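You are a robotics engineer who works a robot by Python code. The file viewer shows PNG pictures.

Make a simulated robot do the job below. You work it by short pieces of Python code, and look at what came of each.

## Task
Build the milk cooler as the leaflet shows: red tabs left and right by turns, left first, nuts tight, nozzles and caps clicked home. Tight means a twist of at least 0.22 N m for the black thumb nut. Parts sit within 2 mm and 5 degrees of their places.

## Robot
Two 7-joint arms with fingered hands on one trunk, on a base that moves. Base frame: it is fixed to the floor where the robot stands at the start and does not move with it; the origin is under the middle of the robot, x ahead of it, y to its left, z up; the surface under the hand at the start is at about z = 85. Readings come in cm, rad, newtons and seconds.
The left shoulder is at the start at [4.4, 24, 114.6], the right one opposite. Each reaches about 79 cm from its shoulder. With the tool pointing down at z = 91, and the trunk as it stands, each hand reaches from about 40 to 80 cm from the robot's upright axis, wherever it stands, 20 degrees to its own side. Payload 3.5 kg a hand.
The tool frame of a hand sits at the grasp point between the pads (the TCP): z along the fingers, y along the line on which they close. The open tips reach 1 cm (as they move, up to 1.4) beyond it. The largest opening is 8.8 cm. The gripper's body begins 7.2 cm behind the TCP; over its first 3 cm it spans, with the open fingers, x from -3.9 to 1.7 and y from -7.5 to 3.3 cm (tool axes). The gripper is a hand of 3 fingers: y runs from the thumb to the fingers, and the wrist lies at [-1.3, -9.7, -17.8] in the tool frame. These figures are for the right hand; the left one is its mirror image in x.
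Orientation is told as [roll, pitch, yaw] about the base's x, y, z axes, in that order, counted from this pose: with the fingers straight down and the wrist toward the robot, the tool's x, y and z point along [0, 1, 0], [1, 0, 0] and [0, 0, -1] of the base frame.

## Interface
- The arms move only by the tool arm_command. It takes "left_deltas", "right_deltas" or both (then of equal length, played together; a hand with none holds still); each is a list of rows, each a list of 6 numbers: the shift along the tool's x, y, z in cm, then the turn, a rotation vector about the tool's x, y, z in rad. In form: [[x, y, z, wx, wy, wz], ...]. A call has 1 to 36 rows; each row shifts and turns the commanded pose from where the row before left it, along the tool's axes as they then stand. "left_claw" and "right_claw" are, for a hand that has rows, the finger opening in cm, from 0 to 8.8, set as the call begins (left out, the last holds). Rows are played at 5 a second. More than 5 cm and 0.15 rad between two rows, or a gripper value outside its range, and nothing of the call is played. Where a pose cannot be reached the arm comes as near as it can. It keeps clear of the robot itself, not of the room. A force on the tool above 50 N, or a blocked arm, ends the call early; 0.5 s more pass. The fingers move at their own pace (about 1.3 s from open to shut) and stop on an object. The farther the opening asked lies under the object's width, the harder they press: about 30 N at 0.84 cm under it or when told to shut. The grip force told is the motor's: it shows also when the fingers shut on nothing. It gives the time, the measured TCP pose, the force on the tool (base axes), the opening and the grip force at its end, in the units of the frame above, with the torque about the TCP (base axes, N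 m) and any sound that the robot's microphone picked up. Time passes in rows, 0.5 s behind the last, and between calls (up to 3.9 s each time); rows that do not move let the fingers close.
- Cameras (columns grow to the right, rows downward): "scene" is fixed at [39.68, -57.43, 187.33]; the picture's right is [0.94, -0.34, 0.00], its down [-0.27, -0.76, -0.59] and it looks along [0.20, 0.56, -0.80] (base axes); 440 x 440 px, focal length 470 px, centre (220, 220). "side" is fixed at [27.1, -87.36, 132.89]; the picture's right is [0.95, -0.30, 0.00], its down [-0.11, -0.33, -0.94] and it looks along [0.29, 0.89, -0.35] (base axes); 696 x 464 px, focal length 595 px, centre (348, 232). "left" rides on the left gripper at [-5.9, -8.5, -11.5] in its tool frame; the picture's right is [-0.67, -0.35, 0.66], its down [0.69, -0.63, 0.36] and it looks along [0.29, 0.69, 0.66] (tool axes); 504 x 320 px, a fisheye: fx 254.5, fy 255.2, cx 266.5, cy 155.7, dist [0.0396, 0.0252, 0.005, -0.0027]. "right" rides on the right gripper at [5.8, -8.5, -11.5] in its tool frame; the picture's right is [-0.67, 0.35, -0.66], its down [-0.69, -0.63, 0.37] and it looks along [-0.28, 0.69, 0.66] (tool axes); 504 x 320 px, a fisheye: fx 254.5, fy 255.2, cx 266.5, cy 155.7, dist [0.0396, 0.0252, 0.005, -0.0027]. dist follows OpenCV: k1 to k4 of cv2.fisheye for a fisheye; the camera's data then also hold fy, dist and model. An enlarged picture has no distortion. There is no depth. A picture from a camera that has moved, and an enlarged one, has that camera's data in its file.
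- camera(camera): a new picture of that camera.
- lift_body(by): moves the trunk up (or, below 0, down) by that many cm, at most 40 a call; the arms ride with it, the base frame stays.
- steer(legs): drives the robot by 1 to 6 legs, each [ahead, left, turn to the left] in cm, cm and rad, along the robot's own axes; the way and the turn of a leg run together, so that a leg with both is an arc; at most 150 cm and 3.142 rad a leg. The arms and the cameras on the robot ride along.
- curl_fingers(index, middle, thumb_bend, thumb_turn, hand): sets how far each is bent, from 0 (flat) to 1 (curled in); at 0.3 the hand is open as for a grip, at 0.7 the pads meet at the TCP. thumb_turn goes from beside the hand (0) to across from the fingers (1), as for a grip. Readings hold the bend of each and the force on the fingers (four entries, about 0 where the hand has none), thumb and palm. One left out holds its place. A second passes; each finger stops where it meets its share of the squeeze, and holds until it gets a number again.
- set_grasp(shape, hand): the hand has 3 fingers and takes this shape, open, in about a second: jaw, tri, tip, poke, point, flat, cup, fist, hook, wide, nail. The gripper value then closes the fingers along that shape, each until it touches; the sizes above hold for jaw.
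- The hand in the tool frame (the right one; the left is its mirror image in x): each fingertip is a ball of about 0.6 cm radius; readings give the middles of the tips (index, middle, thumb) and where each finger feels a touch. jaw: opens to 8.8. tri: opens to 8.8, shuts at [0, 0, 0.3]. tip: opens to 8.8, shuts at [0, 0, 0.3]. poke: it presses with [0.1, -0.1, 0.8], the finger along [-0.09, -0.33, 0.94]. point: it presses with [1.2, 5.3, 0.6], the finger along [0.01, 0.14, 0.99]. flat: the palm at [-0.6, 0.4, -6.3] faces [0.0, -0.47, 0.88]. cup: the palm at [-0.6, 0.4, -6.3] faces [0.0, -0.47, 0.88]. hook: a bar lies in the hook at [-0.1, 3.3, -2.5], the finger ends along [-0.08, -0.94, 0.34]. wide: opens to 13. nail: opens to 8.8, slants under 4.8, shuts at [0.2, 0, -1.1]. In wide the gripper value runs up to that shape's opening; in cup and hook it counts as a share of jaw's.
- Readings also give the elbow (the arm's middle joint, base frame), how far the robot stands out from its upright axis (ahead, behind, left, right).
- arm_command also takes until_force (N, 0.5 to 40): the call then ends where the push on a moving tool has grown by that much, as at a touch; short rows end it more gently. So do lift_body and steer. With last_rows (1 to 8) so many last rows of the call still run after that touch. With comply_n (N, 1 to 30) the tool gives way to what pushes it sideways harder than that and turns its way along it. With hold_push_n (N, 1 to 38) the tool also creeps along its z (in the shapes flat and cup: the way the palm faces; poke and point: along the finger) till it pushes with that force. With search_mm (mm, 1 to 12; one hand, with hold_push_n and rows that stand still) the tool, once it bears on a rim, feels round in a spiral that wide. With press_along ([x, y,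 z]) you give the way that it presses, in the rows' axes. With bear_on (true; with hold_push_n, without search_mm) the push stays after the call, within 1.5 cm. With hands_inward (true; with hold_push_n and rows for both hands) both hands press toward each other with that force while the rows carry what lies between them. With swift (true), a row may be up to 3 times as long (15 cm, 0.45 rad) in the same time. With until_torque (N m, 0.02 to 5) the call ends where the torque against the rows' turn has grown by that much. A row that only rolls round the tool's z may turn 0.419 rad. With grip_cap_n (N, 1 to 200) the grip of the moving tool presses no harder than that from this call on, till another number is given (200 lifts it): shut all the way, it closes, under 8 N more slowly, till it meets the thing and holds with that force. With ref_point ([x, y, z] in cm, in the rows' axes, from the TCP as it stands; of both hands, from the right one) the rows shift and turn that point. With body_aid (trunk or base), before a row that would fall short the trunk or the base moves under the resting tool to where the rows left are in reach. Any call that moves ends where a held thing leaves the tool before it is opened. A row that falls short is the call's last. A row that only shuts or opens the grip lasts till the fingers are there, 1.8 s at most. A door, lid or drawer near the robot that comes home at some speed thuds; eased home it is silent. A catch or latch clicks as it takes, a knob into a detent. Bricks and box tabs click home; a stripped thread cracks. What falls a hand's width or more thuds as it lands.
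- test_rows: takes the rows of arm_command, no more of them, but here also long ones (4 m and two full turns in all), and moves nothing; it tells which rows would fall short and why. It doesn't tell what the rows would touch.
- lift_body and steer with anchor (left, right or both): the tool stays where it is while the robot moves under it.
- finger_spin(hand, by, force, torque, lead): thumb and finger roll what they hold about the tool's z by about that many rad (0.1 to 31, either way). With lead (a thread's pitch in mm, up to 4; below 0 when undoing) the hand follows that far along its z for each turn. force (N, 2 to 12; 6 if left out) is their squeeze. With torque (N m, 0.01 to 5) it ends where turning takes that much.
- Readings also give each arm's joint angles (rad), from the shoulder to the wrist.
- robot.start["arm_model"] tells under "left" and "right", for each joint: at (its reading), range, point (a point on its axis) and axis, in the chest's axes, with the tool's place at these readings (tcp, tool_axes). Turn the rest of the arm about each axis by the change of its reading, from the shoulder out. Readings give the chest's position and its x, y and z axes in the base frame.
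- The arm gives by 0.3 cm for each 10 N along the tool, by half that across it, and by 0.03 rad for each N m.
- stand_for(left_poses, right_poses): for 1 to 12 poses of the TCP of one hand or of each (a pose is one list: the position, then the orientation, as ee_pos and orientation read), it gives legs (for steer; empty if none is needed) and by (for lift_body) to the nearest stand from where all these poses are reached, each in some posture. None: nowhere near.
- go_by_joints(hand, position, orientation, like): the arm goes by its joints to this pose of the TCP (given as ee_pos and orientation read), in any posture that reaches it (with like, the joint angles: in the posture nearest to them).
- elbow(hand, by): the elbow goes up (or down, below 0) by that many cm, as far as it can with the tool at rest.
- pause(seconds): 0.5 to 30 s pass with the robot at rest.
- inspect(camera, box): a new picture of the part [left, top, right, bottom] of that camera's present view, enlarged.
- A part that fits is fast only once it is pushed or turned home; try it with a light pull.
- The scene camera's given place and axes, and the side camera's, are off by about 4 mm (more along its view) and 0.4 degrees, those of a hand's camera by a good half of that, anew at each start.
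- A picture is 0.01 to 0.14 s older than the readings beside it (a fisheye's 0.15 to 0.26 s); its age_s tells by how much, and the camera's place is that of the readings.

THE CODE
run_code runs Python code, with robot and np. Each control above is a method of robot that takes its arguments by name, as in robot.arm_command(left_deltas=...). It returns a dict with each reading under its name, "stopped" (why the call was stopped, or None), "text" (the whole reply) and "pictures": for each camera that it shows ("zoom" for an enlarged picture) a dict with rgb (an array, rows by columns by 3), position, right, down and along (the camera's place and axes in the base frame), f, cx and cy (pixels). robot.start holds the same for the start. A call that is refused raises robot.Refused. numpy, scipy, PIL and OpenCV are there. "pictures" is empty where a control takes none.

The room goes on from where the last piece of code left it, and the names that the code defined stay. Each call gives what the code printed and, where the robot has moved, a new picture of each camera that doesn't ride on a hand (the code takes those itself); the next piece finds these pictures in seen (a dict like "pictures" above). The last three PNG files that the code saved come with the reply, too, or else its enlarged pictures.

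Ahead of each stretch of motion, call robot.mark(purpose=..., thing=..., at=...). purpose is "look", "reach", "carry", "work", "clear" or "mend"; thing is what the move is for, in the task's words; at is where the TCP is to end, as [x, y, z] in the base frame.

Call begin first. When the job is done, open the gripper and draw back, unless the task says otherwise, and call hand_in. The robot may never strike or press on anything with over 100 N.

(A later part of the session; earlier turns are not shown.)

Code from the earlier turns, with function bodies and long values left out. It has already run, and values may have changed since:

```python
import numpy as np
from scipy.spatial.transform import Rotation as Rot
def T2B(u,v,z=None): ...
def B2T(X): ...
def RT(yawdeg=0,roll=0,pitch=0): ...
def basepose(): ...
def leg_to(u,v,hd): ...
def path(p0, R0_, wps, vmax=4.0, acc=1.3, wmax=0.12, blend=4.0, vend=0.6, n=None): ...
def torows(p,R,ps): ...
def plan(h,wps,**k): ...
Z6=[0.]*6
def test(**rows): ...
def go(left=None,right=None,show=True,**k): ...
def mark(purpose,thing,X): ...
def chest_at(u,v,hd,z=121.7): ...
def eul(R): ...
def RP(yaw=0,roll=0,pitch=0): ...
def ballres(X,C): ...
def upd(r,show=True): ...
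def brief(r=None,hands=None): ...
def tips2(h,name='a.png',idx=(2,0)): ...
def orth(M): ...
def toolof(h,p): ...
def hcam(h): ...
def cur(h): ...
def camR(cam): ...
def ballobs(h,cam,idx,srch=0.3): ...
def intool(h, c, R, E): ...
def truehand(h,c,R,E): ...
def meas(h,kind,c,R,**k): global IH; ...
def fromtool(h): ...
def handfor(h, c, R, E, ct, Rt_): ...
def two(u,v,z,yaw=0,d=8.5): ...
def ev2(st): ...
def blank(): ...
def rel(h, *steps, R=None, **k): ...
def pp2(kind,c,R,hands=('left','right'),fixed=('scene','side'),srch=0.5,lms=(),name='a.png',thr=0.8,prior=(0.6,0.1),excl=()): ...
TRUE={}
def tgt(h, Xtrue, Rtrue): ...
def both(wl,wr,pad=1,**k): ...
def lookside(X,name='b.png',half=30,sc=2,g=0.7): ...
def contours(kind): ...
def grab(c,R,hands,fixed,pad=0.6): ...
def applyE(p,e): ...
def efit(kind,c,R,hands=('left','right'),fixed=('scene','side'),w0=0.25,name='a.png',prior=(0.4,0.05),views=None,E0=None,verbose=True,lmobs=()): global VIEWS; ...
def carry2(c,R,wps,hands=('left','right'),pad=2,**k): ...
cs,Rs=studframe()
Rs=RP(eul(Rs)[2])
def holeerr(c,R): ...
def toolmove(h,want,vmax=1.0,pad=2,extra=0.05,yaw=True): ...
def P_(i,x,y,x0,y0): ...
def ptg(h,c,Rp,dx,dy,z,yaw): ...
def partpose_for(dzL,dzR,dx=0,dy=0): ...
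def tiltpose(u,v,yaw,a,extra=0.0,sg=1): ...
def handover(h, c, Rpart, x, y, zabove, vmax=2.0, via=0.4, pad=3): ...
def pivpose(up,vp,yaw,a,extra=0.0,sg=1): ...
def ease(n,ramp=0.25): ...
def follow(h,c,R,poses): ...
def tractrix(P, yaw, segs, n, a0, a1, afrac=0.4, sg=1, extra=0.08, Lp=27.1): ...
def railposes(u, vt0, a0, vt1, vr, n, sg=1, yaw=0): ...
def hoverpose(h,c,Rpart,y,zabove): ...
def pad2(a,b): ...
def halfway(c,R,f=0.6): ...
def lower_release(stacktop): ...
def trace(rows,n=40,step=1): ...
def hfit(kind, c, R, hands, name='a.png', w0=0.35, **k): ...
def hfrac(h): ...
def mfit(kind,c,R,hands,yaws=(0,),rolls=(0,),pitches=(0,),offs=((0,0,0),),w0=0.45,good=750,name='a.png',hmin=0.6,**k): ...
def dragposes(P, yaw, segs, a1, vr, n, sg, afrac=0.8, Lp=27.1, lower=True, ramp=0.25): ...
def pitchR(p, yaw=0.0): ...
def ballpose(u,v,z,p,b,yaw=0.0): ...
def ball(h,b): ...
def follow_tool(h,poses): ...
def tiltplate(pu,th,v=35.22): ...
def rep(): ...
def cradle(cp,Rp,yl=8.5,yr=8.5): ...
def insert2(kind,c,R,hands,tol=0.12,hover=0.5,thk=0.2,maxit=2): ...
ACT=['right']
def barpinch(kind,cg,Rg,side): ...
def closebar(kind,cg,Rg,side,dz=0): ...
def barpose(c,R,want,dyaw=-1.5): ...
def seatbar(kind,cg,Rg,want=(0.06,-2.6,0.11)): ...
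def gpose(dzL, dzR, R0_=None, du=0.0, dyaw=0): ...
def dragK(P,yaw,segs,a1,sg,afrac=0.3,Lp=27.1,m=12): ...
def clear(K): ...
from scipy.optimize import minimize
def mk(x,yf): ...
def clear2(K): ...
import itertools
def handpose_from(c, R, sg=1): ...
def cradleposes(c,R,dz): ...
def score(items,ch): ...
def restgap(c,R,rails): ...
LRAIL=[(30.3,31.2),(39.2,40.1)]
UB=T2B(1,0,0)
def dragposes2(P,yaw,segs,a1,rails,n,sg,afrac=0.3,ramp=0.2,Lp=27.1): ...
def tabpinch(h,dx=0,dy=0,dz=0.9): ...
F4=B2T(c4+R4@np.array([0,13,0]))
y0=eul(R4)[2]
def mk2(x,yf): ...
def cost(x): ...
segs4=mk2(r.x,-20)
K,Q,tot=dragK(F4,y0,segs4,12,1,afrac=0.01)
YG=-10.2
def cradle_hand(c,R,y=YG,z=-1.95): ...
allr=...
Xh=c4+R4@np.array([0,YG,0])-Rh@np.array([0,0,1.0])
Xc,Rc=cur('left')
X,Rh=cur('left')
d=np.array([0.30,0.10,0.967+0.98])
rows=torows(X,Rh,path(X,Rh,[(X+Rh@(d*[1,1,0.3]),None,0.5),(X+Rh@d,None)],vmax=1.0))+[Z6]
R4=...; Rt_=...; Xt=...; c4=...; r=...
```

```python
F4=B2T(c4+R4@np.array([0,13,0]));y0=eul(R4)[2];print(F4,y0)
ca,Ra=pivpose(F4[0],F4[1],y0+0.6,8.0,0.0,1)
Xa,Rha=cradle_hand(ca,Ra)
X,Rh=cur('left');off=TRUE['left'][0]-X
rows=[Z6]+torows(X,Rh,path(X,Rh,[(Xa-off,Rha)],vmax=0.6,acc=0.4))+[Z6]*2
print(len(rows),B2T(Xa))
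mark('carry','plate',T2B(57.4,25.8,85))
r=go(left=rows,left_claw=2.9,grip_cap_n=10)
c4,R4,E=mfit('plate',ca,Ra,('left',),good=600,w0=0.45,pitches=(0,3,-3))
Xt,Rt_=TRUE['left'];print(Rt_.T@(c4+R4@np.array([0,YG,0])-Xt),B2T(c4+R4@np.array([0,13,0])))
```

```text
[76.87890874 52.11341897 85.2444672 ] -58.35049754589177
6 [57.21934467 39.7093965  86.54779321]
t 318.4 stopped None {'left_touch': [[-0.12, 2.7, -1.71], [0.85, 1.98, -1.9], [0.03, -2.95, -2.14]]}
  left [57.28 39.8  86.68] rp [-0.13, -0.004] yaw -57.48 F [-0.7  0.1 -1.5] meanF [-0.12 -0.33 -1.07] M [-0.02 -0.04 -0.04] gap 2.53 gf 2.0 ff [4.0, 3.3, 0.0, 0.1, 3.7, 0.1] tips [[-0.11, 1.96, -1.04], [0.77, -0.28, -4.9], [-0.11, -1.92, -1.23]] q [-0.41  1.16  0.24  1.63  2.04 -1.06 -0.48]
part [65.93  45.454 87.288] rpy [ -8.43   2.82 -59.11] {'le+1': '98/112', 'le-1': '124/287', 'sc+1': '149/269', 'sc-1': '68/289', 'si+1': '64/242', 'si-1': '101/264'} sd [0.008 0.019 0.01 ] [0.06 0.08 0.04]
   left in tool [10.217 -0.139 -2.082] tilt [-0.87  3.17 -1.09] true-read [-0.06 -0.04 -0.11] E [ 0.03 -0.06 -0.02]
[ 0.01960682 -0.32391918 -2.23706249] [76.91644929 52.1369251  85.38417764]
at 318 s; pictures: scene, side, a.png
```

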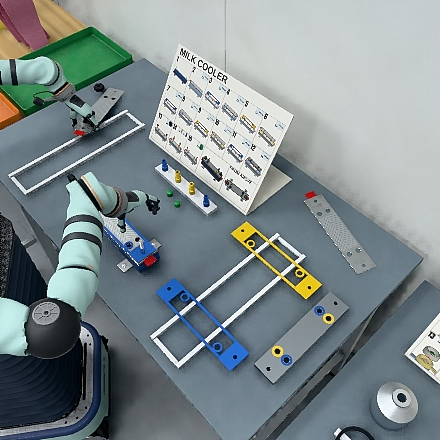

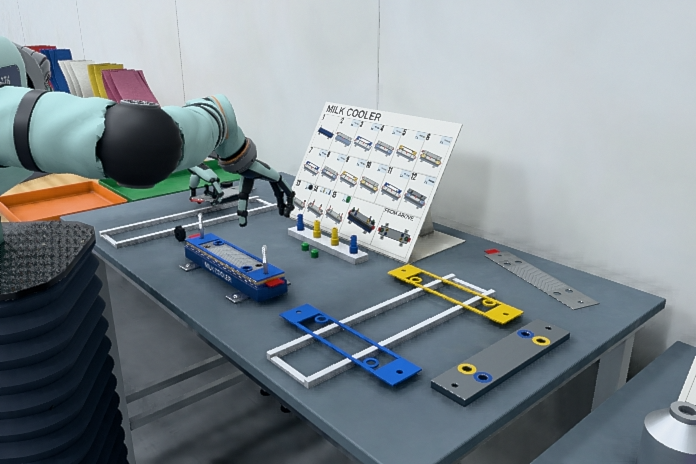

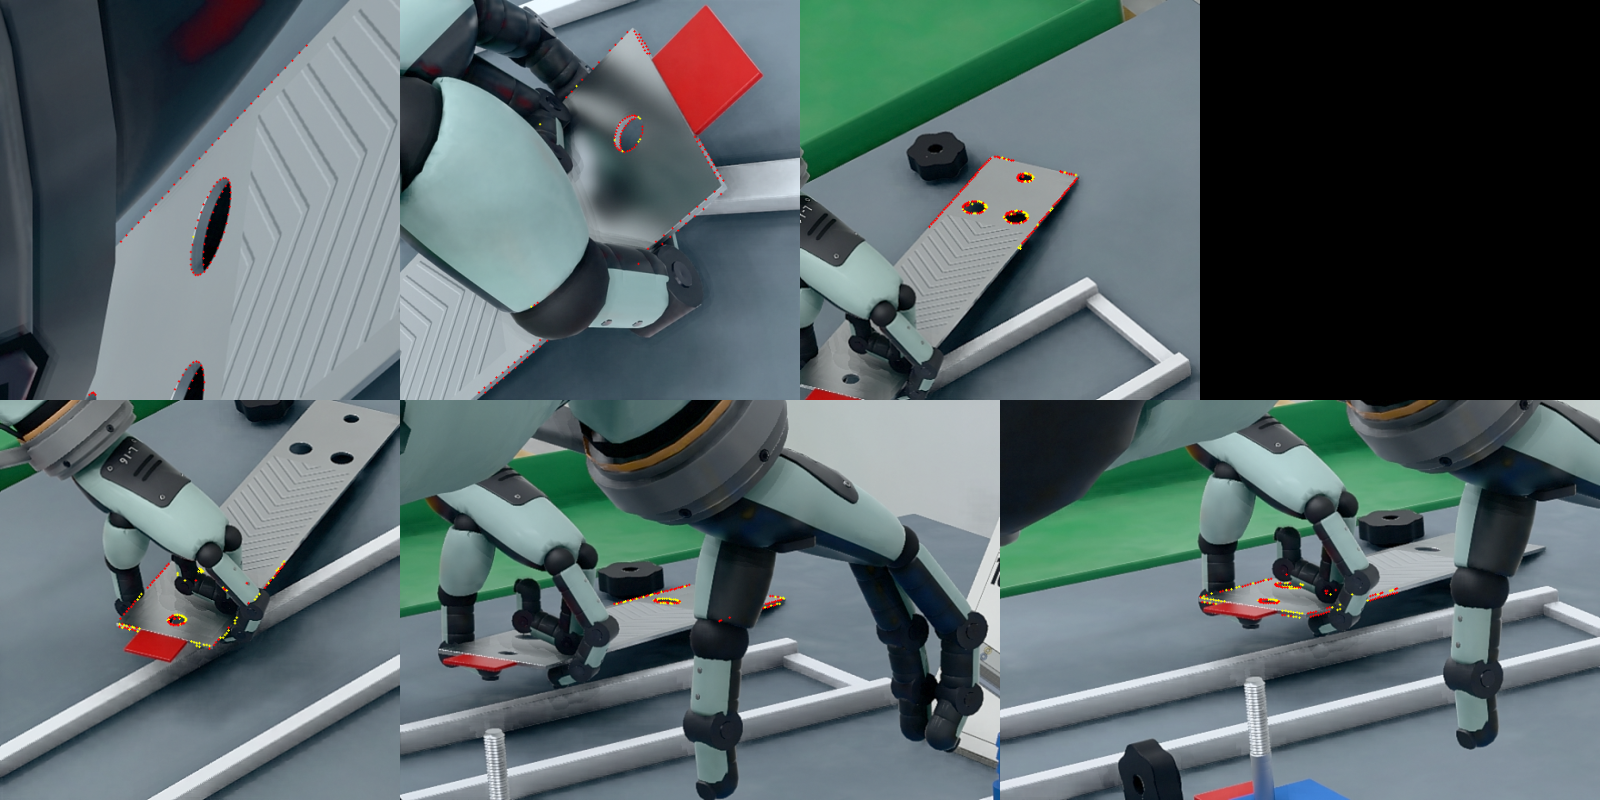

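```python
F4=B2T(c4+R4@np.array([0,13,0]));y0=eul(R4)[2]
def dragK(P,yaw,segs,a1,sg,afrac=0.3,Lp=27.1,m=12,a0=0):
    K=[];q=np.r_[P[:2],yaw];tot=sum(np.hypot(a,np.radians(t)*Lp) for a,t in segs);s=0
    K.append(pivpose(*q,a0,0.0,sg));Q=[q]
    for adv,turn in segs:
        for i in range(m):
            ym=np.radians(q[2]+turn/m/2);q=q+np.r_[-sg*np.array([-np.sin(ym),np.cos(ym)])*adv/m,turn/m]
            s+=np.hypot(adv,np.radians(turn)*Lp)/m
            K.append(pivpose(*q,a0+(a1-a0)*np.sin(min(1,s/tot/afrac)*np.pi/2),0.0,sg));Q.append(q)
    return K,np.array(Q),tot
r=minimize(cost,[4,-7,10,0,-2],method='Powell',options=dict(maxfev=600,xtol=0.05,ftol=1e-4))
segs4=mk2(r.x,-20);print(np.round(segs4,1))
def dragposes3(P,yaw,segs,a0,a1,aend,rails,n,sg,afrac=0.3,ramp=0.22):
    K,Q,tot=dragK(P,yaw,segs,a1,sg,afrac=afrac,m=60,a0=a0)
    K=[(c+[0,0,0.05],R) for c,R in K];cE=K[-1][0];yf=Q[-1][2]
    for a in np.linspace(a1,aend,60)[1:]:
        w=np.clip((11-a)/3,0,1)
        Ra=RP(yf,0,0)@Rot.from_euler('x',-a*sg,degrees=True).as_matrix()
        Rb=Rot.from_rotvec(UB*np.radians(-a*sg/np.cos(np.radians(yf)))).as_matrix()@RP(yf,0,0)
        R=Rot.from_rotvec(Rot.from_matrix(Rb@Ra.T).as_rotvec()*w).as_matrix()@Ra
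        c=cE+RP(yf,0,0)@np.array([0,-sg*13*(np.cos(np.radians(a))-np.cos(np.radians(a1)))*0.6,0])
        c=c-[0,0,restgap(c,R,rails)-0.05*a/a1];K.append((c,R))
    Pp=np.array([c+R@np.array([0,-sg*14.1,0]) for c,R in K])
    from scipy.ndimage import gaussian_filter1d
    dS=np.linalg.norm(np.diff(Pp,axis=0)*[1,1,2.0],axis=1)
    dirs=np.diff(Pp,axis=0);dirs/=np.linalg.norm(dirs,axis=1)[:,None]+1e-9
    bend=np.r_[0,np.arccos(np.clip((dirs[1:]*dirs[:-1]).sum(1),-1,1))]
    S=np.r_[0,np.cumsum(dS+gaussian_filter1d(bend,4)*1.5)]
    idx=np.interp(ease(n,ramp)*S[-1],S,np.arange(len(K)));out=[]
    for x in idx:
        i=min(int(x),len(K)-2);f=x-i;Ra=K[i][1];w=Rot.from_matrix(K[i+1][1]@Ra.T).as_rotvec()
        out.append((K[i][0]*(1-f)+K[i+1][0]*f,Rot.from_rotvec(w*f).as_matrix()@Ra))
    print('end',Q[-1].round(2),'centre',B2T(out[-1][0]).round(2),'path',S[-1].round(1))
    return out
DP=dragposes3(F4,y0,segs4,8.4,12,4.6,LRAIL,24,1)
# blend the present pitch out over the first rows
DP=[(c,R@Rot.from_euler('y',eul(R4)[1]*max(0,1-(i+1)/4),degrees=True).as_matrix()) for i,(c,R) in enumerate(DP)]
rows=follow('left',c4,R4,DP);A=np.array(rows);print(np.linalg.norm(A[:,:3],axis=1).round(1),np.linalg.norm(A[:,3:],axis=1).round(3))
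trace(dict(left=rows));print(np.round(clear2(DP),2))
if test(left=rows):
    r=go(left=rows+[Z6])
    c4,R4,E=mfit('plate',DP[-1][0],DP[-1][1],('left',),good=550,w0=0.6,yaws=(0,2,-2,4,-4),offs=((0,0,0),(0.8,0,0),(-0.8,0,0),(0,0.8,0),(0,-0.8,0)))
```

```text
[[ 4.4 -6.6]
 [ 9.9  0.4]
 [-2.  45.4]]
end [ 65.35  47.45 -20.  ] centre [60.95 35.36 86.88] path 50.5
[0.4 0.9 1.5 1.9 1.4 2.3 2.4 2.5 1.6 1.1 1.7 2.  2.1 2.1 2.1 2.1 2.1 1.9
 1.4 0.4 0.8 0.6 0.4 0.1] [0.018 0.024 0.036 0.044 0.016 0.01  0.004 0.002 0.001 0.046 0.071 0.087
 0.089 0.089 0.089 0.089 0.089 0.081 0.061 0.019 0.058 0.034 0.028 0.01 ]
left [[56.9, 39.9, 86.7], [56.0, 39.9, 86.9], [54.5, 40.0, 87.2], [52.7, 40.1, 87.5], [51.3, 39.8, 87.7], [49.3, 38.8, 88.0], [47.1, 37.8, 88.0], [44.9, 36.7, 88.0], [43.4, 36.0, 88.0], [43.8, 35.1, 88.0], [44.8, 33.7, 88.0], [46.2, 32.2, 88.0], [47.7, 30.8, 88.0], [49.3, 29.5, 88.0], [51.0, 28.3, 88.1], [52.9, 27.4, 88.1], [54.8, 26.5, 88.1], [56.6, 26.0, 88.1], [57.9, 25.6, 88.1], [57.9, 25.6, 87.6], [58.0, 25.5, 86.8], [58.0, 25.5, 86.2], [58.0, 25.5, 85.8], [58.0, 25.5, 85.6]]
[1.04 0.01 1.9 ]
test: every row is in reach
t 323.7 stopped None {'left_touch': [[-0.12, 2.67, -1.76], [1.02, 2.57, -1.9], [-0.03, -3.21, -1.95]]}
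  left [57.99 25.57 85.62] rp [-0.072, -0.086] yaw -18.57 F [ 0.1 -0.4 -1.6] meanF None M [-0.01 -0.06  0.01] gap 2.7 gf 1.1 ff [3.0, 2.8, 0.1, 0.0, 2.0, 0.1] tips [[-0.11, 2.01, -0.92], [0.69, -0.29, -4.13], [-0.15, -2.08, -1.14]] q [-0.15  0.81  0.    2.04  0.77 -1.23  1.01]
part [60.97  35.457 86.885] rpy [ -4.56  -1.58 -19.65] {'le+1': '93/110', 'le-1': '113/291', 'sc+1': '118/235', 'sc-1': '93/254', 'si+1': '65/213', 'si-1': '85/240'} sd [0.006 0.019 0.012] [0.03 0.12 0.03]
   left in tool [10.244 -0.194 -2.14 ] tilt [-0.52  3.38 -0.89] true-read [-0.02 -0.04 -0.11] E [-0.01 -0.08  0.04]
at 324 s; pictures: scene, side, a.png
```

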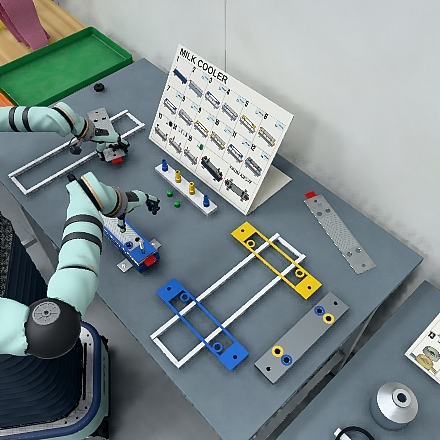

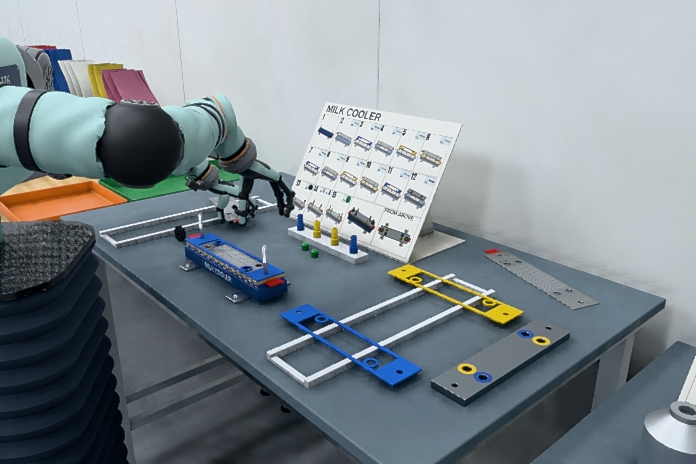

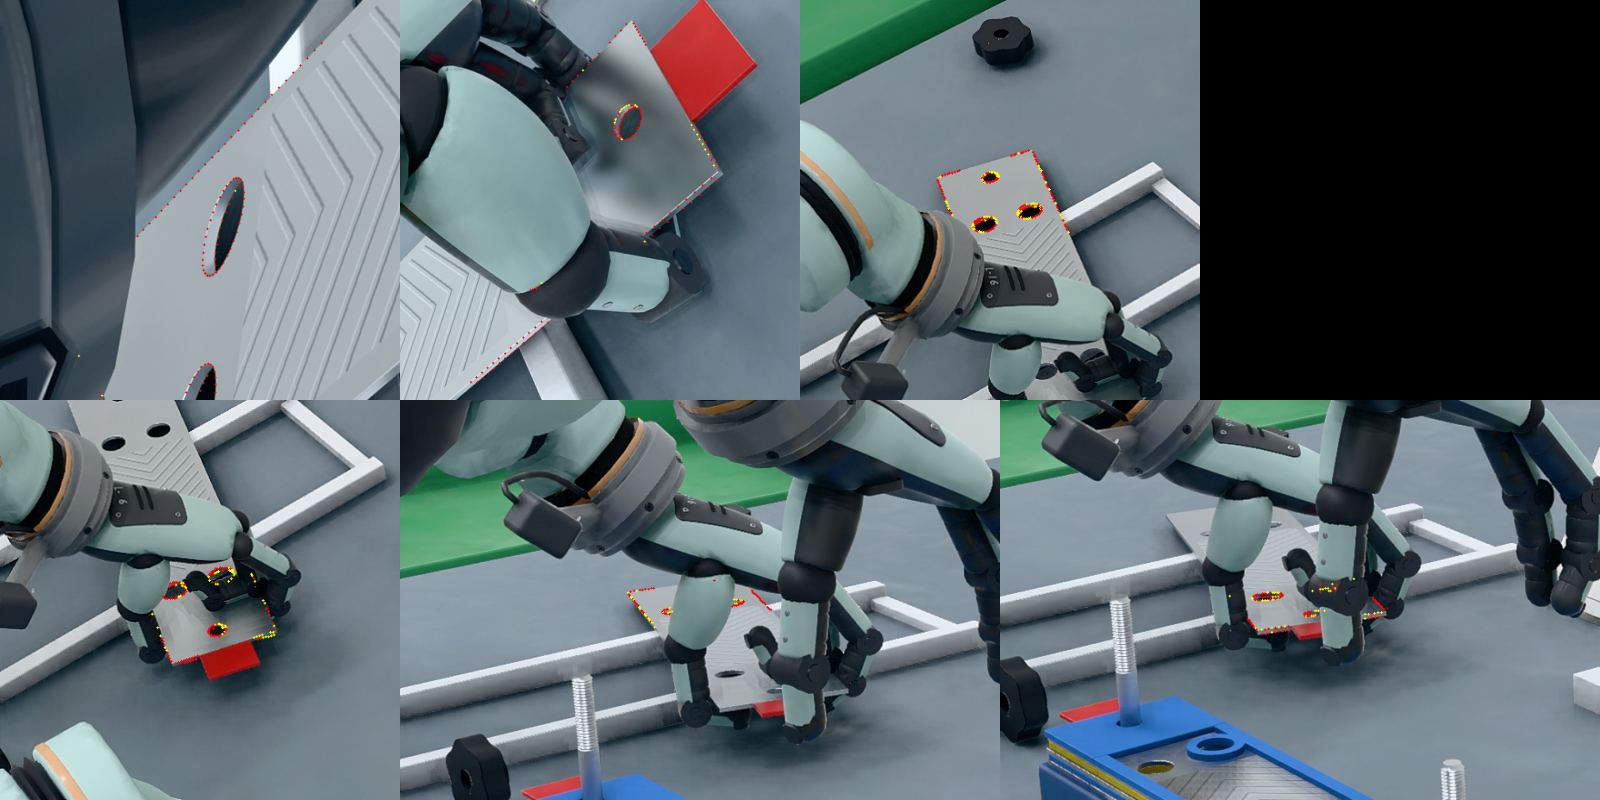

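```python
X,Rh=cur('left');Rl=RT(-18.6)
r=go(left=plan('left',[(X+T2B(0,0,-0.42),Rl)],vmax=0.5,acc=0.4),show=False,until_force=5)
mark('clear','plate',T2B(63.8,43.4,90))
r=go(left=[Z6,Z6,[0,0,-0.05,0,0,0]],left_claw=4.8,grip_cap_n=7,show=False)
r=go(left=[[0,0,-0.2,0,0,0],[0,0,-0.1,0,0,0],Z6],left_claw=6.6,grip_cap_n=10)
X,Rh=cur('left')
r=go(left=plan('left',[(X+[0,0,3.4],None,1.2),(T2B(62,39,92),None,4),(T2B(63.6,43.3,90),RT(-19.6))],vmax=3.0)+[Z6],show=False)
c4,R4,E=mfit('plate',np.r_[c4[:2],86.45],RP(eul(R4)[2],0,0),('left',),good=600,w0=0.5,yaws=(0,2,-2))
it=cradleposes(c4,R4,-1.1)+cradleposes(np.r_[cs[:2],90],Rs,0)+cradleposes(np.r_[cs[:2],98.5],Rs,0)
out=[]
for u,v,hd,z in itertools.product((0,1.5,3),(26,28,30,32),(-4,-8,-12),(121.7,)):
    m=score(it,chest_at(u,v,hd,z));out.append((round(float(min(m)),2),u,v,hd,z,np.round(m,2).tolist()))
[print(o) for o in sorted(out,reverse=True)[:8]];
```

```text
t 327.2 stopped None {'left_touch': [None, None, [0.34, -4.32, 0.73]]}
  left [57.87 25.53 85.68] rp [0.002, 0.007] yaw -18.52 F [-1.9 -0.1  1.8] meanF None M [0.05 0.04 0.03] gap 6.6 gf 0.1 ff [0.3, 0.0, 0.0, 0.0, 1.8, 0.1] tips [[-0.1, 3.89, 0.02], [0.8, -0.31, -4.02], [0.09, -4.03, -0.06]] q [-0.08  0.83 -0.04  2.03  0.85 -1.41  1.07]
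part [61.018 35.369 86.451] rpy [  0.02   0.1  -18.5 ] {'le+1': '220/269', 'le-1': '221/227', 'sc+1': '152/235', 'sc-1': '143/255', 'si+1': '165/259', 'si-1': '123/283'} sd [0.005 0.016 0.009] [0.03 0.1  0.03]
   left in tool [-8.422  0.176  3.43 ] tilt [0.26 0.29 0.8 ] true-read [-0.07 -0.05 -0.04] E [ 0.01 -0.1   0.02]
(0.29, 3, 30, -12, 121.7, [0.94, 0.29, 0.39, 0.46, 0.34, 0.37])
(0.29, 3, 28, -8, 121.7, [0.93, 0.37, 0.37, 0.38, 0.38, 0.29])
(0.29, 1.5, 28, -8, 121.7, [0.91, 0.29, 0.39, 0.43, 0.44, 0.33])
(0.29, 0, 26, -4, 121.7, [0.73, 0.29, 0.38, 0.4, 0.44, 0.31])
(0.28, 1.5, 32, -12, 121.7, [0.92, 0.34, 0.28, 0.55, 0.36, 0.46])
(0.27, 0, 30, -8, 121.7, [0.81, 0.34, 0.27, 0.51, 0.35, 0.42])
(0.26, 3, 32, -12, 121.7, [0.93, 0.42, 0.26, 0.5, 0.34, 0.41])
(0.26, 1.5, 30, -8, 121.7, [0.9, 0.43, 0.26, 0.46, 0.33, 0.37])
at 330 s; pictures: scene, side, a.png
```

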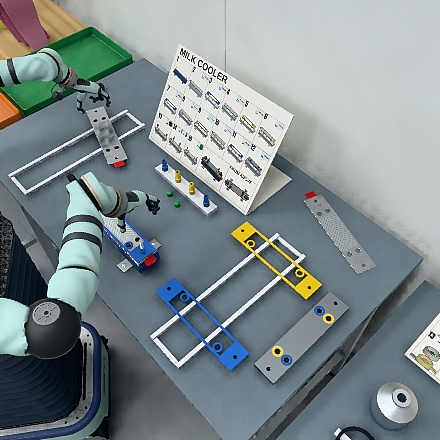

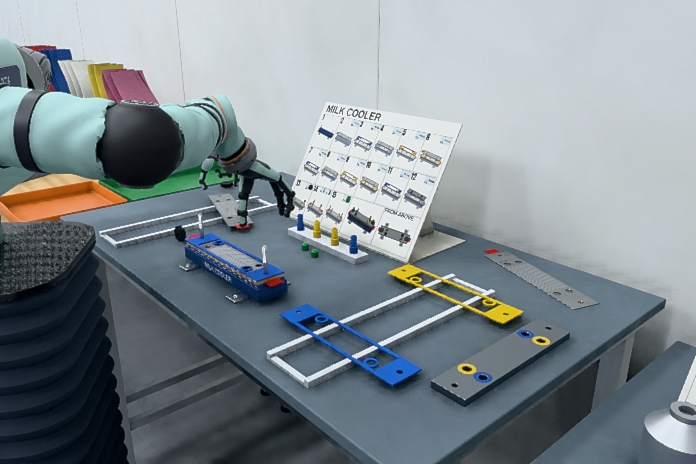

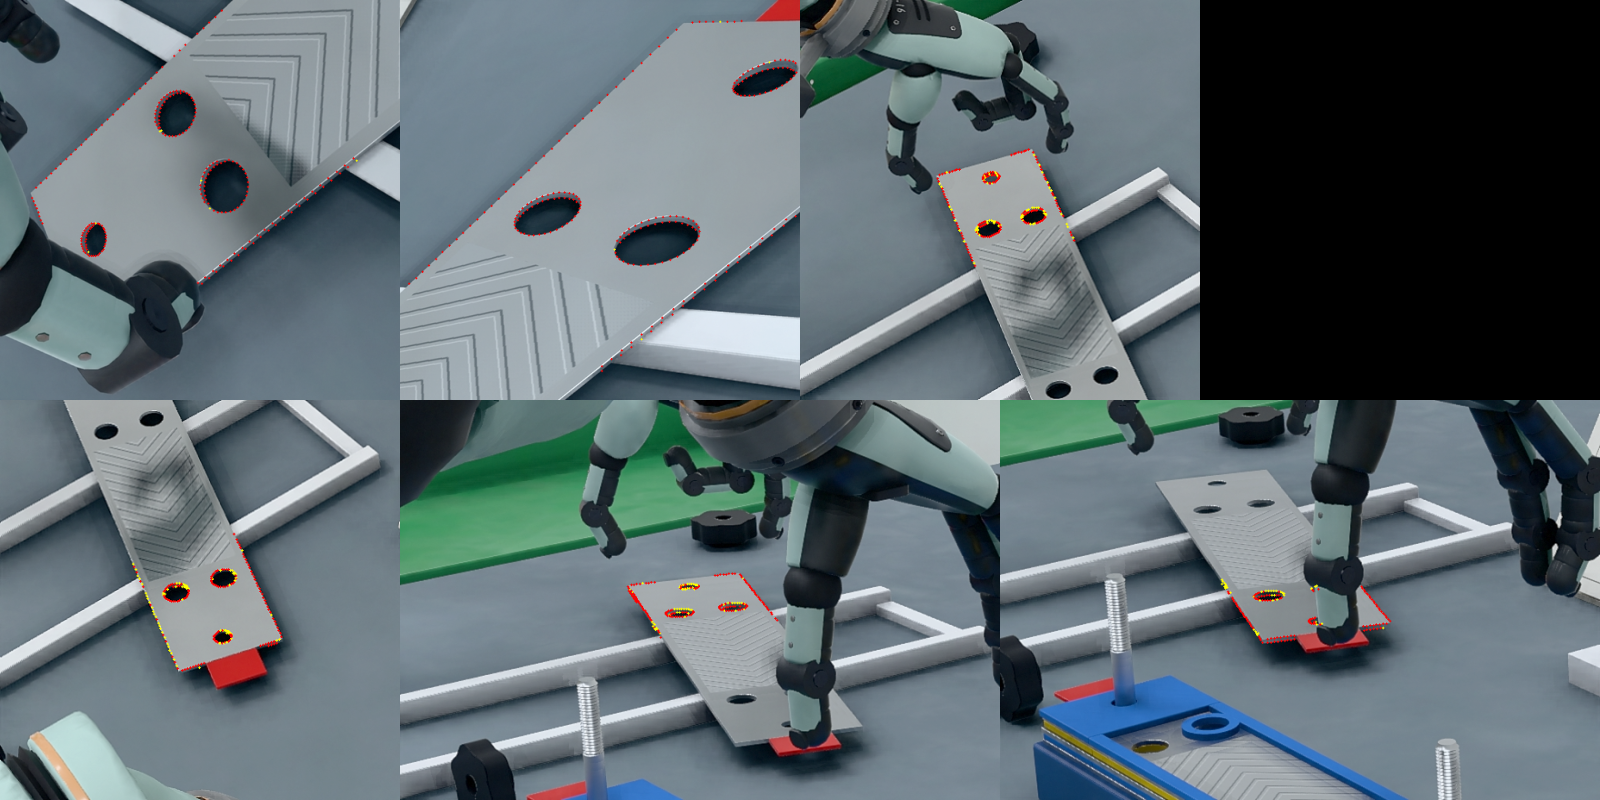

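```python
ACT[:]=['left','right']
XR,RR=hoverpose('right',c4,R4,-8.5,0.9);XL,RL=hoverpose('left',c4,R4,8.5,0.9)
mark('reach','plate',XR-[0,0,2])
upd(robot.set_grasp(shape='nail',hand='right'),False)
lg=leg_to(2,28.3,-8);print(lg)
r=upd(robot.steer(legs=[lg],anchor='left'))
print(basepose())
rows=both([(XL,RL)],[(XR+T2B(-1,0,4),RR,3),(XR,RR)],pad=2,vmax=2.5)
def seq(h,y):
    Xc,Rc=cur(h);L=[hoverpose(h,c4,R4,y,0.9),hoverpose(h,c4,R4,y,-1.3),hoverpose(h,c4+T2B(-4,-8,0),RP(-14,0,0),y,9),hoverpose(h,cs+[0,0,2],Rs,y,0),hoverpose(h,np.r_[cs[:2],90],Rs,y,0)]
    return torows(Xc,Rc,L)
test(left=seq('left',8.5),right=seq('right',-8.5))
```

```text
[-5.172628109114286, 12.308727453989398, 0.46752603405912113]
t 335.5 stopped None {}
  left [63.46 44.13 89.86] rp [0.0, 0.001] yaw -18.80 F [ 0.4 -0.4 -0.6] meanF None M [-0.01  0.03 -0.01] gap 6.54 gf 0.1 ff [0.0, 0.0, 0.1, 0.0, 0.0, 0.1] tips [[-0.1, 3.89, 0.02], [0.8, -0.31, -4.02], [0.0, -3.91, 0.01]] q [ 0.68  0.61 -0.4   1.46  1.01 -1.39  0.68]
  right [48.92 28.01 98.87] rp [-0.002, 0.002] yaw 27.89 F [ 0.4  0.4 -0.1] meanF None M [ 0.03 -0.01  0.02] gap 8.27 gf 0.1 ff [0.0, 0.1, 0.0, 0.0, 0.0, 0.0] tips [[-0.01, 4.64, 0.33], [-0.78, -0.29, -3.99], [-0.03, -5.05, 0.05]] q [ 1.43  0.55 -1.33  1.78  1.25 -1.32  1.42]
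(array([ 2.05653911, 28.25328205]), np.float64(-7.170702838771541))
test: every row is in reach
at 335 s; pictures: scene, side
```

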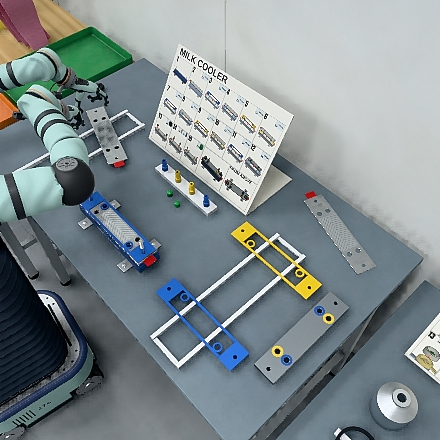

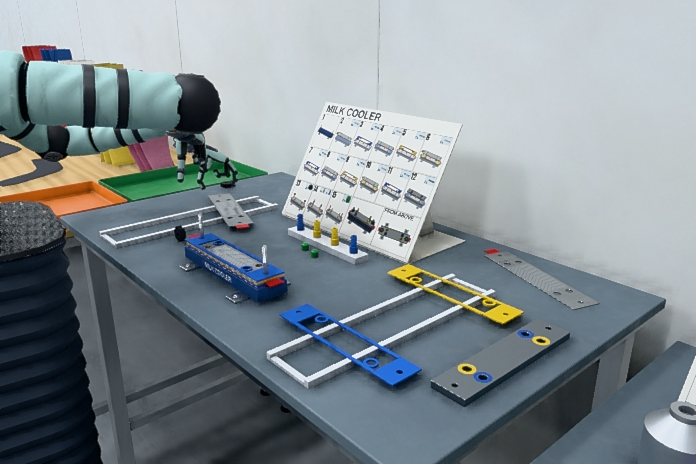

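```python
r=go(**rows,left_claw=5.95,right_claw=5.95,grip_cap_n=10)
cp,Rp,E=mfit('plate',c4,R4,('left','right'),good=800,w0=0.5)
```

```text
t 338.5 stopped None {}
  left [63.59 43.37 87.4 ] rp [-0.002, 0.001] yaw -18.80 F [-0.6 -0.3  0.6] meanF [-0.02 -0.33  0.02] M [-0.02  0.01  0.  ] gap 5.95 gf 0.2 ff [0.0, 0.0, 0.0, 0.1, 0.0, 0.1] tips [[0.03, 3.52, -0.39], [0.68, -0.3, -3.97], [-0.06, -3.6, -0.48]] q [ 0.67  0.57 -0.42  1.4   0.95 -1.31  0.64]
  right [58.31 27.34 87.37] rp [-0.002, 0.002] yaw -18.40 F [ 0.9 -0.  -0.1] meanF [-0.13  0.18 -0.09] M [-0.01 -0.01  0.01] gap 5.88 gf 0.0 ff [0.1, 0.1, 0.1, 0.1, 0.0, 0.1] tips [[0.01, 3.49, -0.4], [-0.79, -0.3, -3.85], [0.02, -3.61, -0.47]] q [ 1.35  0.12 -1.41  1.02  1.09 -1.49  2.  ]
part [61.012 35.364 86.455] rpy [ -0.02   0.03 -18.53] {'le+1': '170/270', 'le-1': '160/179', 'ri+1': '197/243', 'ri-1': '175/274', 'sc+1': '109/235', 'sc-1': '131/255', 'si+1': '88/259', 'si-1': '155/283'} sd [0.005 0.017 0.01 ] [0.03 0.08 0.03]
   left in tool [-8.452  0.105  0.825] tilt [ 0.1  -0.01  0.38] true-read [ 0.07  0.02 -0.14] E [0.1  0.05 0.06]
   right in tool [8.556 0.223 0.936] tilt [-0.05 -0.13 -0.25] true-read [-0.19 -0.03  0.02] E [-0.02  0.16 -0.01]
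at 339 s; pictures: scene, side, a.png
```

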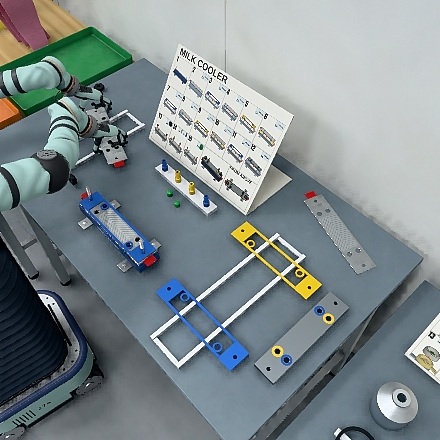

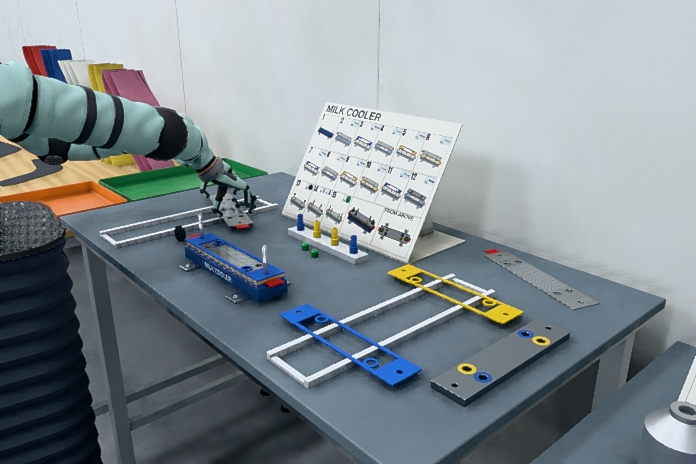

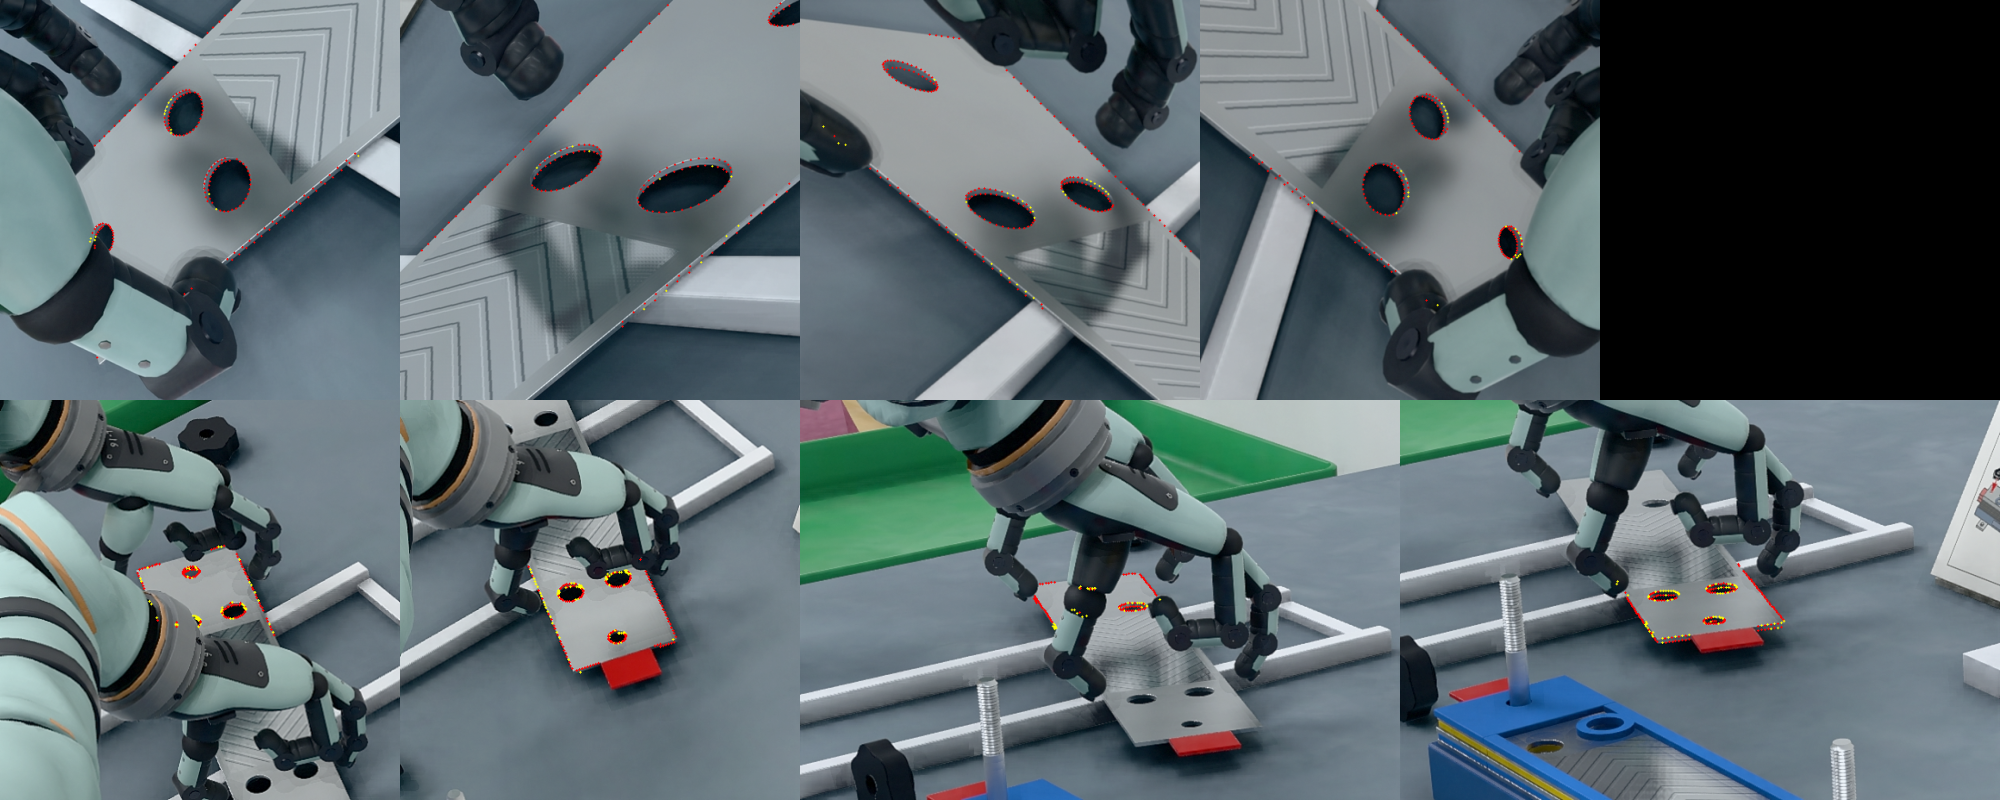

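```python
ok=cradle(cp,Rp);print(ok)
if ok:
    cp,Rp,E=mfit('plate',cp+[0,0,2.3],Rp@Rot.from_euler('y',3.6,degrees=True).as_matrix(),('left','right'),good=750,w0=0.45,offs=((0,0,0),(0,0,-0.3),(0,0,0.3)))
```

```text
t 341.1 stopped None {'left_touch': [[0.06, 3.29, -1.69], None, [-0.03, -2.5, -1.04]], 'right_touch': [[-0.01, 3.28, -1.68], None, [-0.01, -2.45, -1.01]]}
  left [63.9  43.23 85.1 ] rp [0.0, 0.002] yaw -18.29 F [ 0.1  0.4 -0.4] meanF None M [-0.02  0.02 -0.02] gap 5.45 gf 7.3 ff [1.1, 0.2, 0.0, 0.0, 1.5, 0.1] tips [[0.07, 2.72, -0.74], [0.67, -0.22, -4.33], [0.0, -2.83, -0.63]] q [ 0.66  0.55 -0.44  1.34  0.91 -1.24  0.62]
  right [58.5  27.24 85.35] rp [0.002, 0.004] yaw -18.86 F [ 0.1 -0.4  0.3] meanF None M [0.02 0.   0.  ] gap 5.46 gf 7.0 ff [1.6, 0.0, 0.0, 0.1, 1.6, 0.0] tips [[0.11, 2.7, -0.77], [-0.8, -0.34, -4.37], [0.0, -2.91, -0.68]] q [ 1.32  0.08 -1.42  0.93  1.05 -1.42  1.97]
t 343.0 stopped None {'left_touch': [[-0.08, 2.78, -1.74], [1.02, 2.26, -1.91], [0.04, -3.01, -1.98]], 'right_touch': [[0.06, 2.77, -1.75], [-0.9, 2.17, -1.93], [0.03, -2.97, -2.03]]}
  left [63.84 43.36 86.61] rp [0.002, 0.002] yaw -18.29 F [ 1.   0.5 -1.4] meanF [ 0.04 -0.93 -1.36] M [ 0.07 -0.02 -0.02] gap 2.53 gf 0.5 ff [5.5, 4.5, 0.1, 0.0, 1.5, 0.0] tips [[-0.11, 1.95, -1.02], [0.65, -0.32, -4.48], [-0.1, -2.07, -1.22]] q [ 0.67  0.56 -0.43  1.38  0.93 -1.29  0.64]
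  right [58.52 27.17 86.76] rp [0.0, 0.003] yaw -18.74 F [ 0.7  0.6 -0.8] meanF [ 0.2   0.77 -1.56] M [-0.04  0.01  0.02] gap 2.54 gf 1.0 ff [6.0, 5.2, 0.1, 0.0, 1.4, 0.1] tips [[0.04, 1.99, -0.98], [-0.61, -0.43, -4.46], [0.07, -1.88, -1.2]] q [ 1.35  0.1  -1.44  0.98  1.09 -1.45  1.99]
True
part [60.915 35.414 88.823] rpy [  0.12   3.57 -17.95] {'le+1': '137/271', 'le-1': '120/145', 'ri+1': '98/164', 'ri-1': '127/274', 'sc+1': '78/234', 'sc-1': '95/253', 'si+1': '63/259', 'si-1': '99/282'} sd [0.007 0.019 0.011] [0.03 0.08 0.03]
   left in tool [-8.494 -0.154 -2.214] tilt [0.08 3.5  0.41] true-read [-0.11  0.07  0.  ] E [-0.04 -0.05 -0.09]
   right in tool [ 8.59  -0.217 -2.097] tilt [0.05 3.41 0.74] true-read [-0.16  0.04 -0.05] E [-0.25  0.21  0.03]
at 343 s; pictures: scene, side, a.png
```

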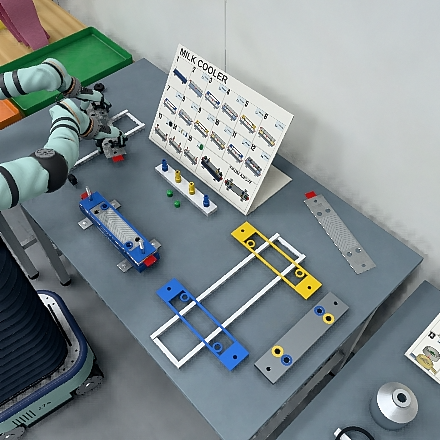

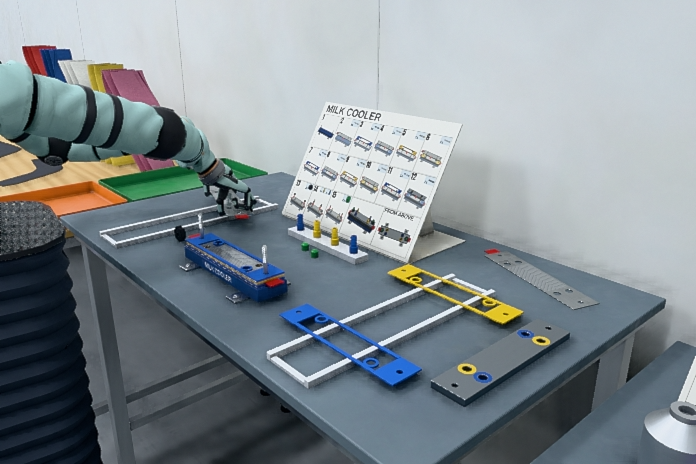

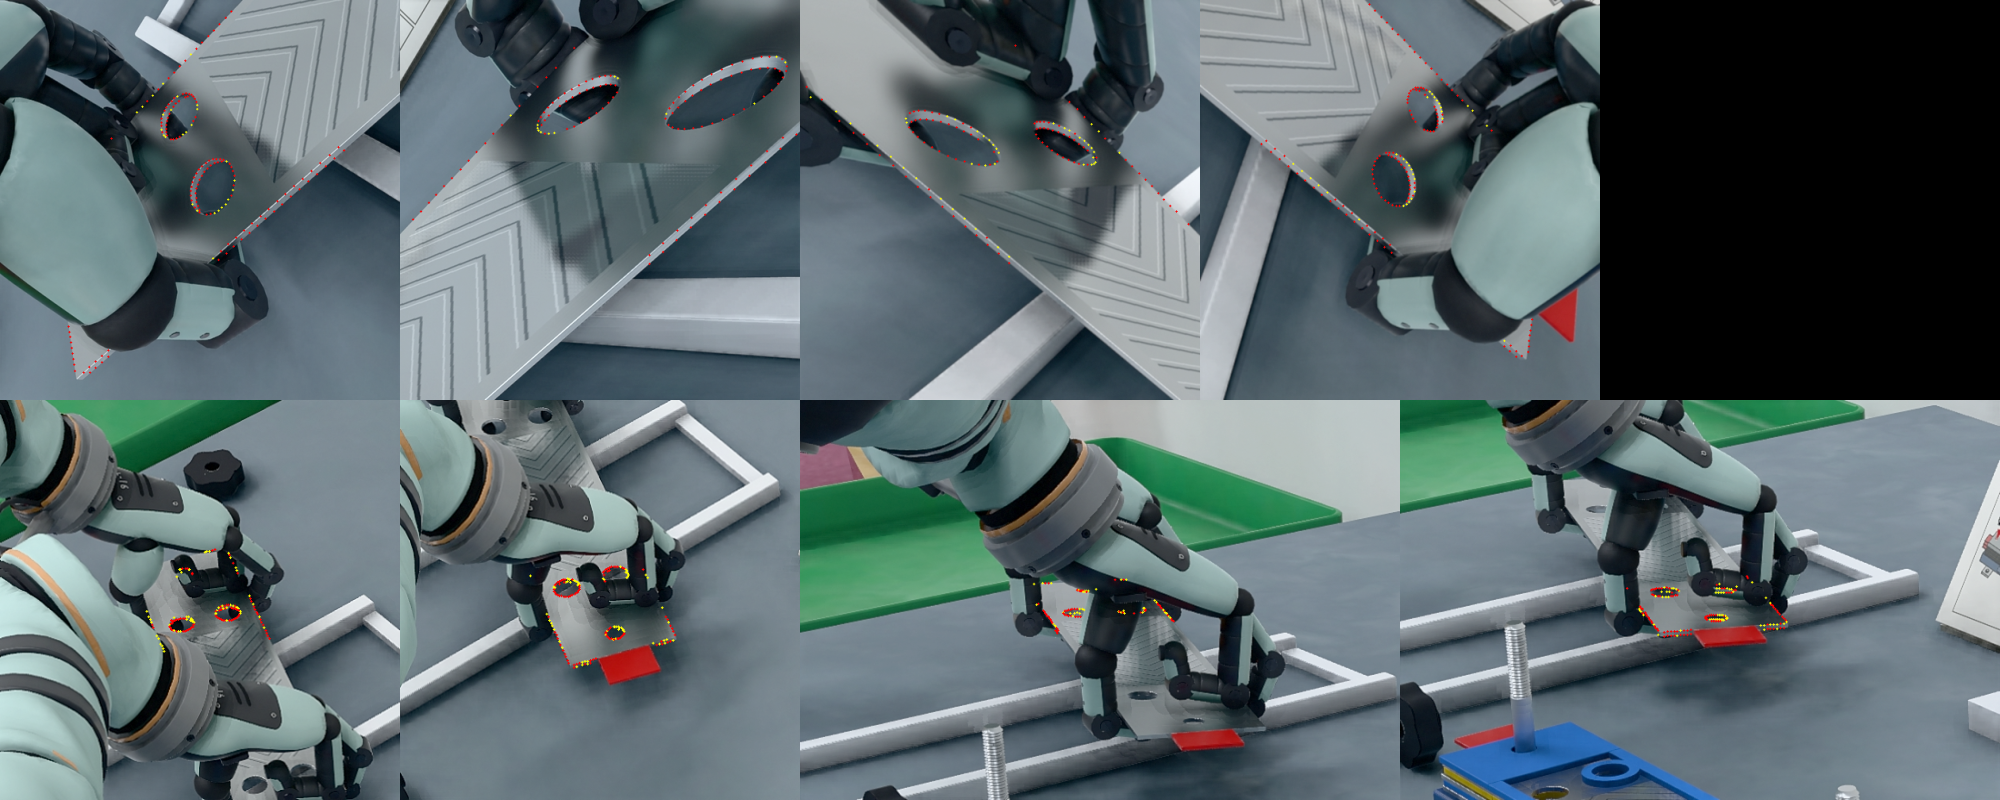

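```python
Rm=Rot.from_rotvec(Rot.from_matrix(Rs@Rp.T).as_rotvec()*0.3).as_matrix()@Rp
rows,(ce,Re)=carry2(cp,Rp,[(T2B(56.5,28,97.5),Rm,7),(np.r_[cs[:2],98.8]+T2B(0.8,1.2,0),Rs,2.5),(cs+[0,0,0.9],Rs)],vmax=2.6,acc=0.6)
print(len(rows['left']));trace(rows,step=2)
if test(**rows):
    r=go(**rows)
    cp,Rp,E=mfit('plate',ce,Re,('left','right'),good=750,w0=0.45);o=holeerr(cp,Rp)
```

```text
23
left [[63.6, 43.0, 87.0], [62.4, 41.3, 89.1], [60.3, 38.3, 92.3], [57.7, 34.5, 94.7], [55.0, 30.2, 95.6], [52.2, 25.8, 95.8], [49.4, 21.4, 96.1], [46.7, 17.0, 96.3], [44.2, 13.0, 96.4], [42.9, 11.0, 94.7], [42.6, 10.5, 93.4], [42.6, 10.5, 93.4]]
right [[58.3, 26.8, 87.2], [57.5, 25.0, 89.2], [56.0, 21.8, 92.5], [54.1, 17.9, 94.8], [52.1, 13.5, 95.8], [49.9, 9.0, 96.0], [47.8, 4.5, 96.3], [45.7, 0.0, 96.5], [43.8, -4.0, 96.6], [42.7, -6.0, 94.9], [42.4, -6.5, 93.7], [42.4, -6.5, 93.7]]
test: every row is in reach
t 348.3 stopped None {'left_touch': [[-0.19, 2.64, -1.71], [0.86, 2.49, -1.91], [0.13, -3.06, -2.06]], 'right_touch': [[0.08, 2.76, -1.65], [-0.94, 2.37, -1.91], [-0.14, -2.94, -2.13]]}
  left [42.58 10.48 93.48] rp [0.0, -0.065] yaw -0.47 F [-0.4  2.1 -0.8] meanF [-0.39  1.3  -1.12] M [ 0.04 -0.03  0.03] gap 2.59 gf 0.8 ff [5.3, 4.5, 0.0, 0.0, 1.6, 0.0] tips [[-0.11, 1.96, -0.99], [0.75, -0.43, -4.08], [-0.1, -2.07, -1.22]] q [ 1.06 -0.02 -1.1   1.54  1.   -2.29  2.32]
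  right [42.34 -6.5  93.43] rp [0.004, -0.061] yaw -1.15 F [ 0.7 -1.2 -1.5] meanF [ 0.3  -1.46 -1.1 ] M [-0.01  0.02 -0.05] gap 2.55 gf 0.7 ff [5.6, 4.8, 0.0, 0.1, 1.9, 0.0] tips [[0.04, 1.99, -0.98], [-0.67, -0.44, -4.23], [0.09, -1.87, -1.14]] q [ 1.    1.48 -1.35  2.19  0.82 -0.95  1.57]
part [41.985  2.041 95.565] rpy [ 0.13  0.01 -0.7 ] {'le+1': '138/270', 'le-1': '115/141', 'ri+1': '98/168', 'ri-1': '111/274', 'sc+1': '97/269', 'sc-1': '88/288', 'si+1': '97/262', 'si-1': '123/286'} sd [0.006 0.013 0.009] [0.04 0.08 0.04]
   left in tool [-8.451 -0.306 -2.216] tilt [ 0.18  3.76 -0.2 ] true-read [-0.07  0.   -0.11] E [-0.02  0.02  0.04]
   right in tool [ 8.531 -0.163 -2.061] tilt [-0.08  3.55  0.35] true-read [-0.22  0.02  0.05] E [-0.07  0.18 -0.04]
hole - stud {'SL': array([ 0.061, -0.055,  0.82 ]), 'SR': array([-0.174, -0.06 ,  0.766])}
at 348 s; pictures: scene, side, a.png
```

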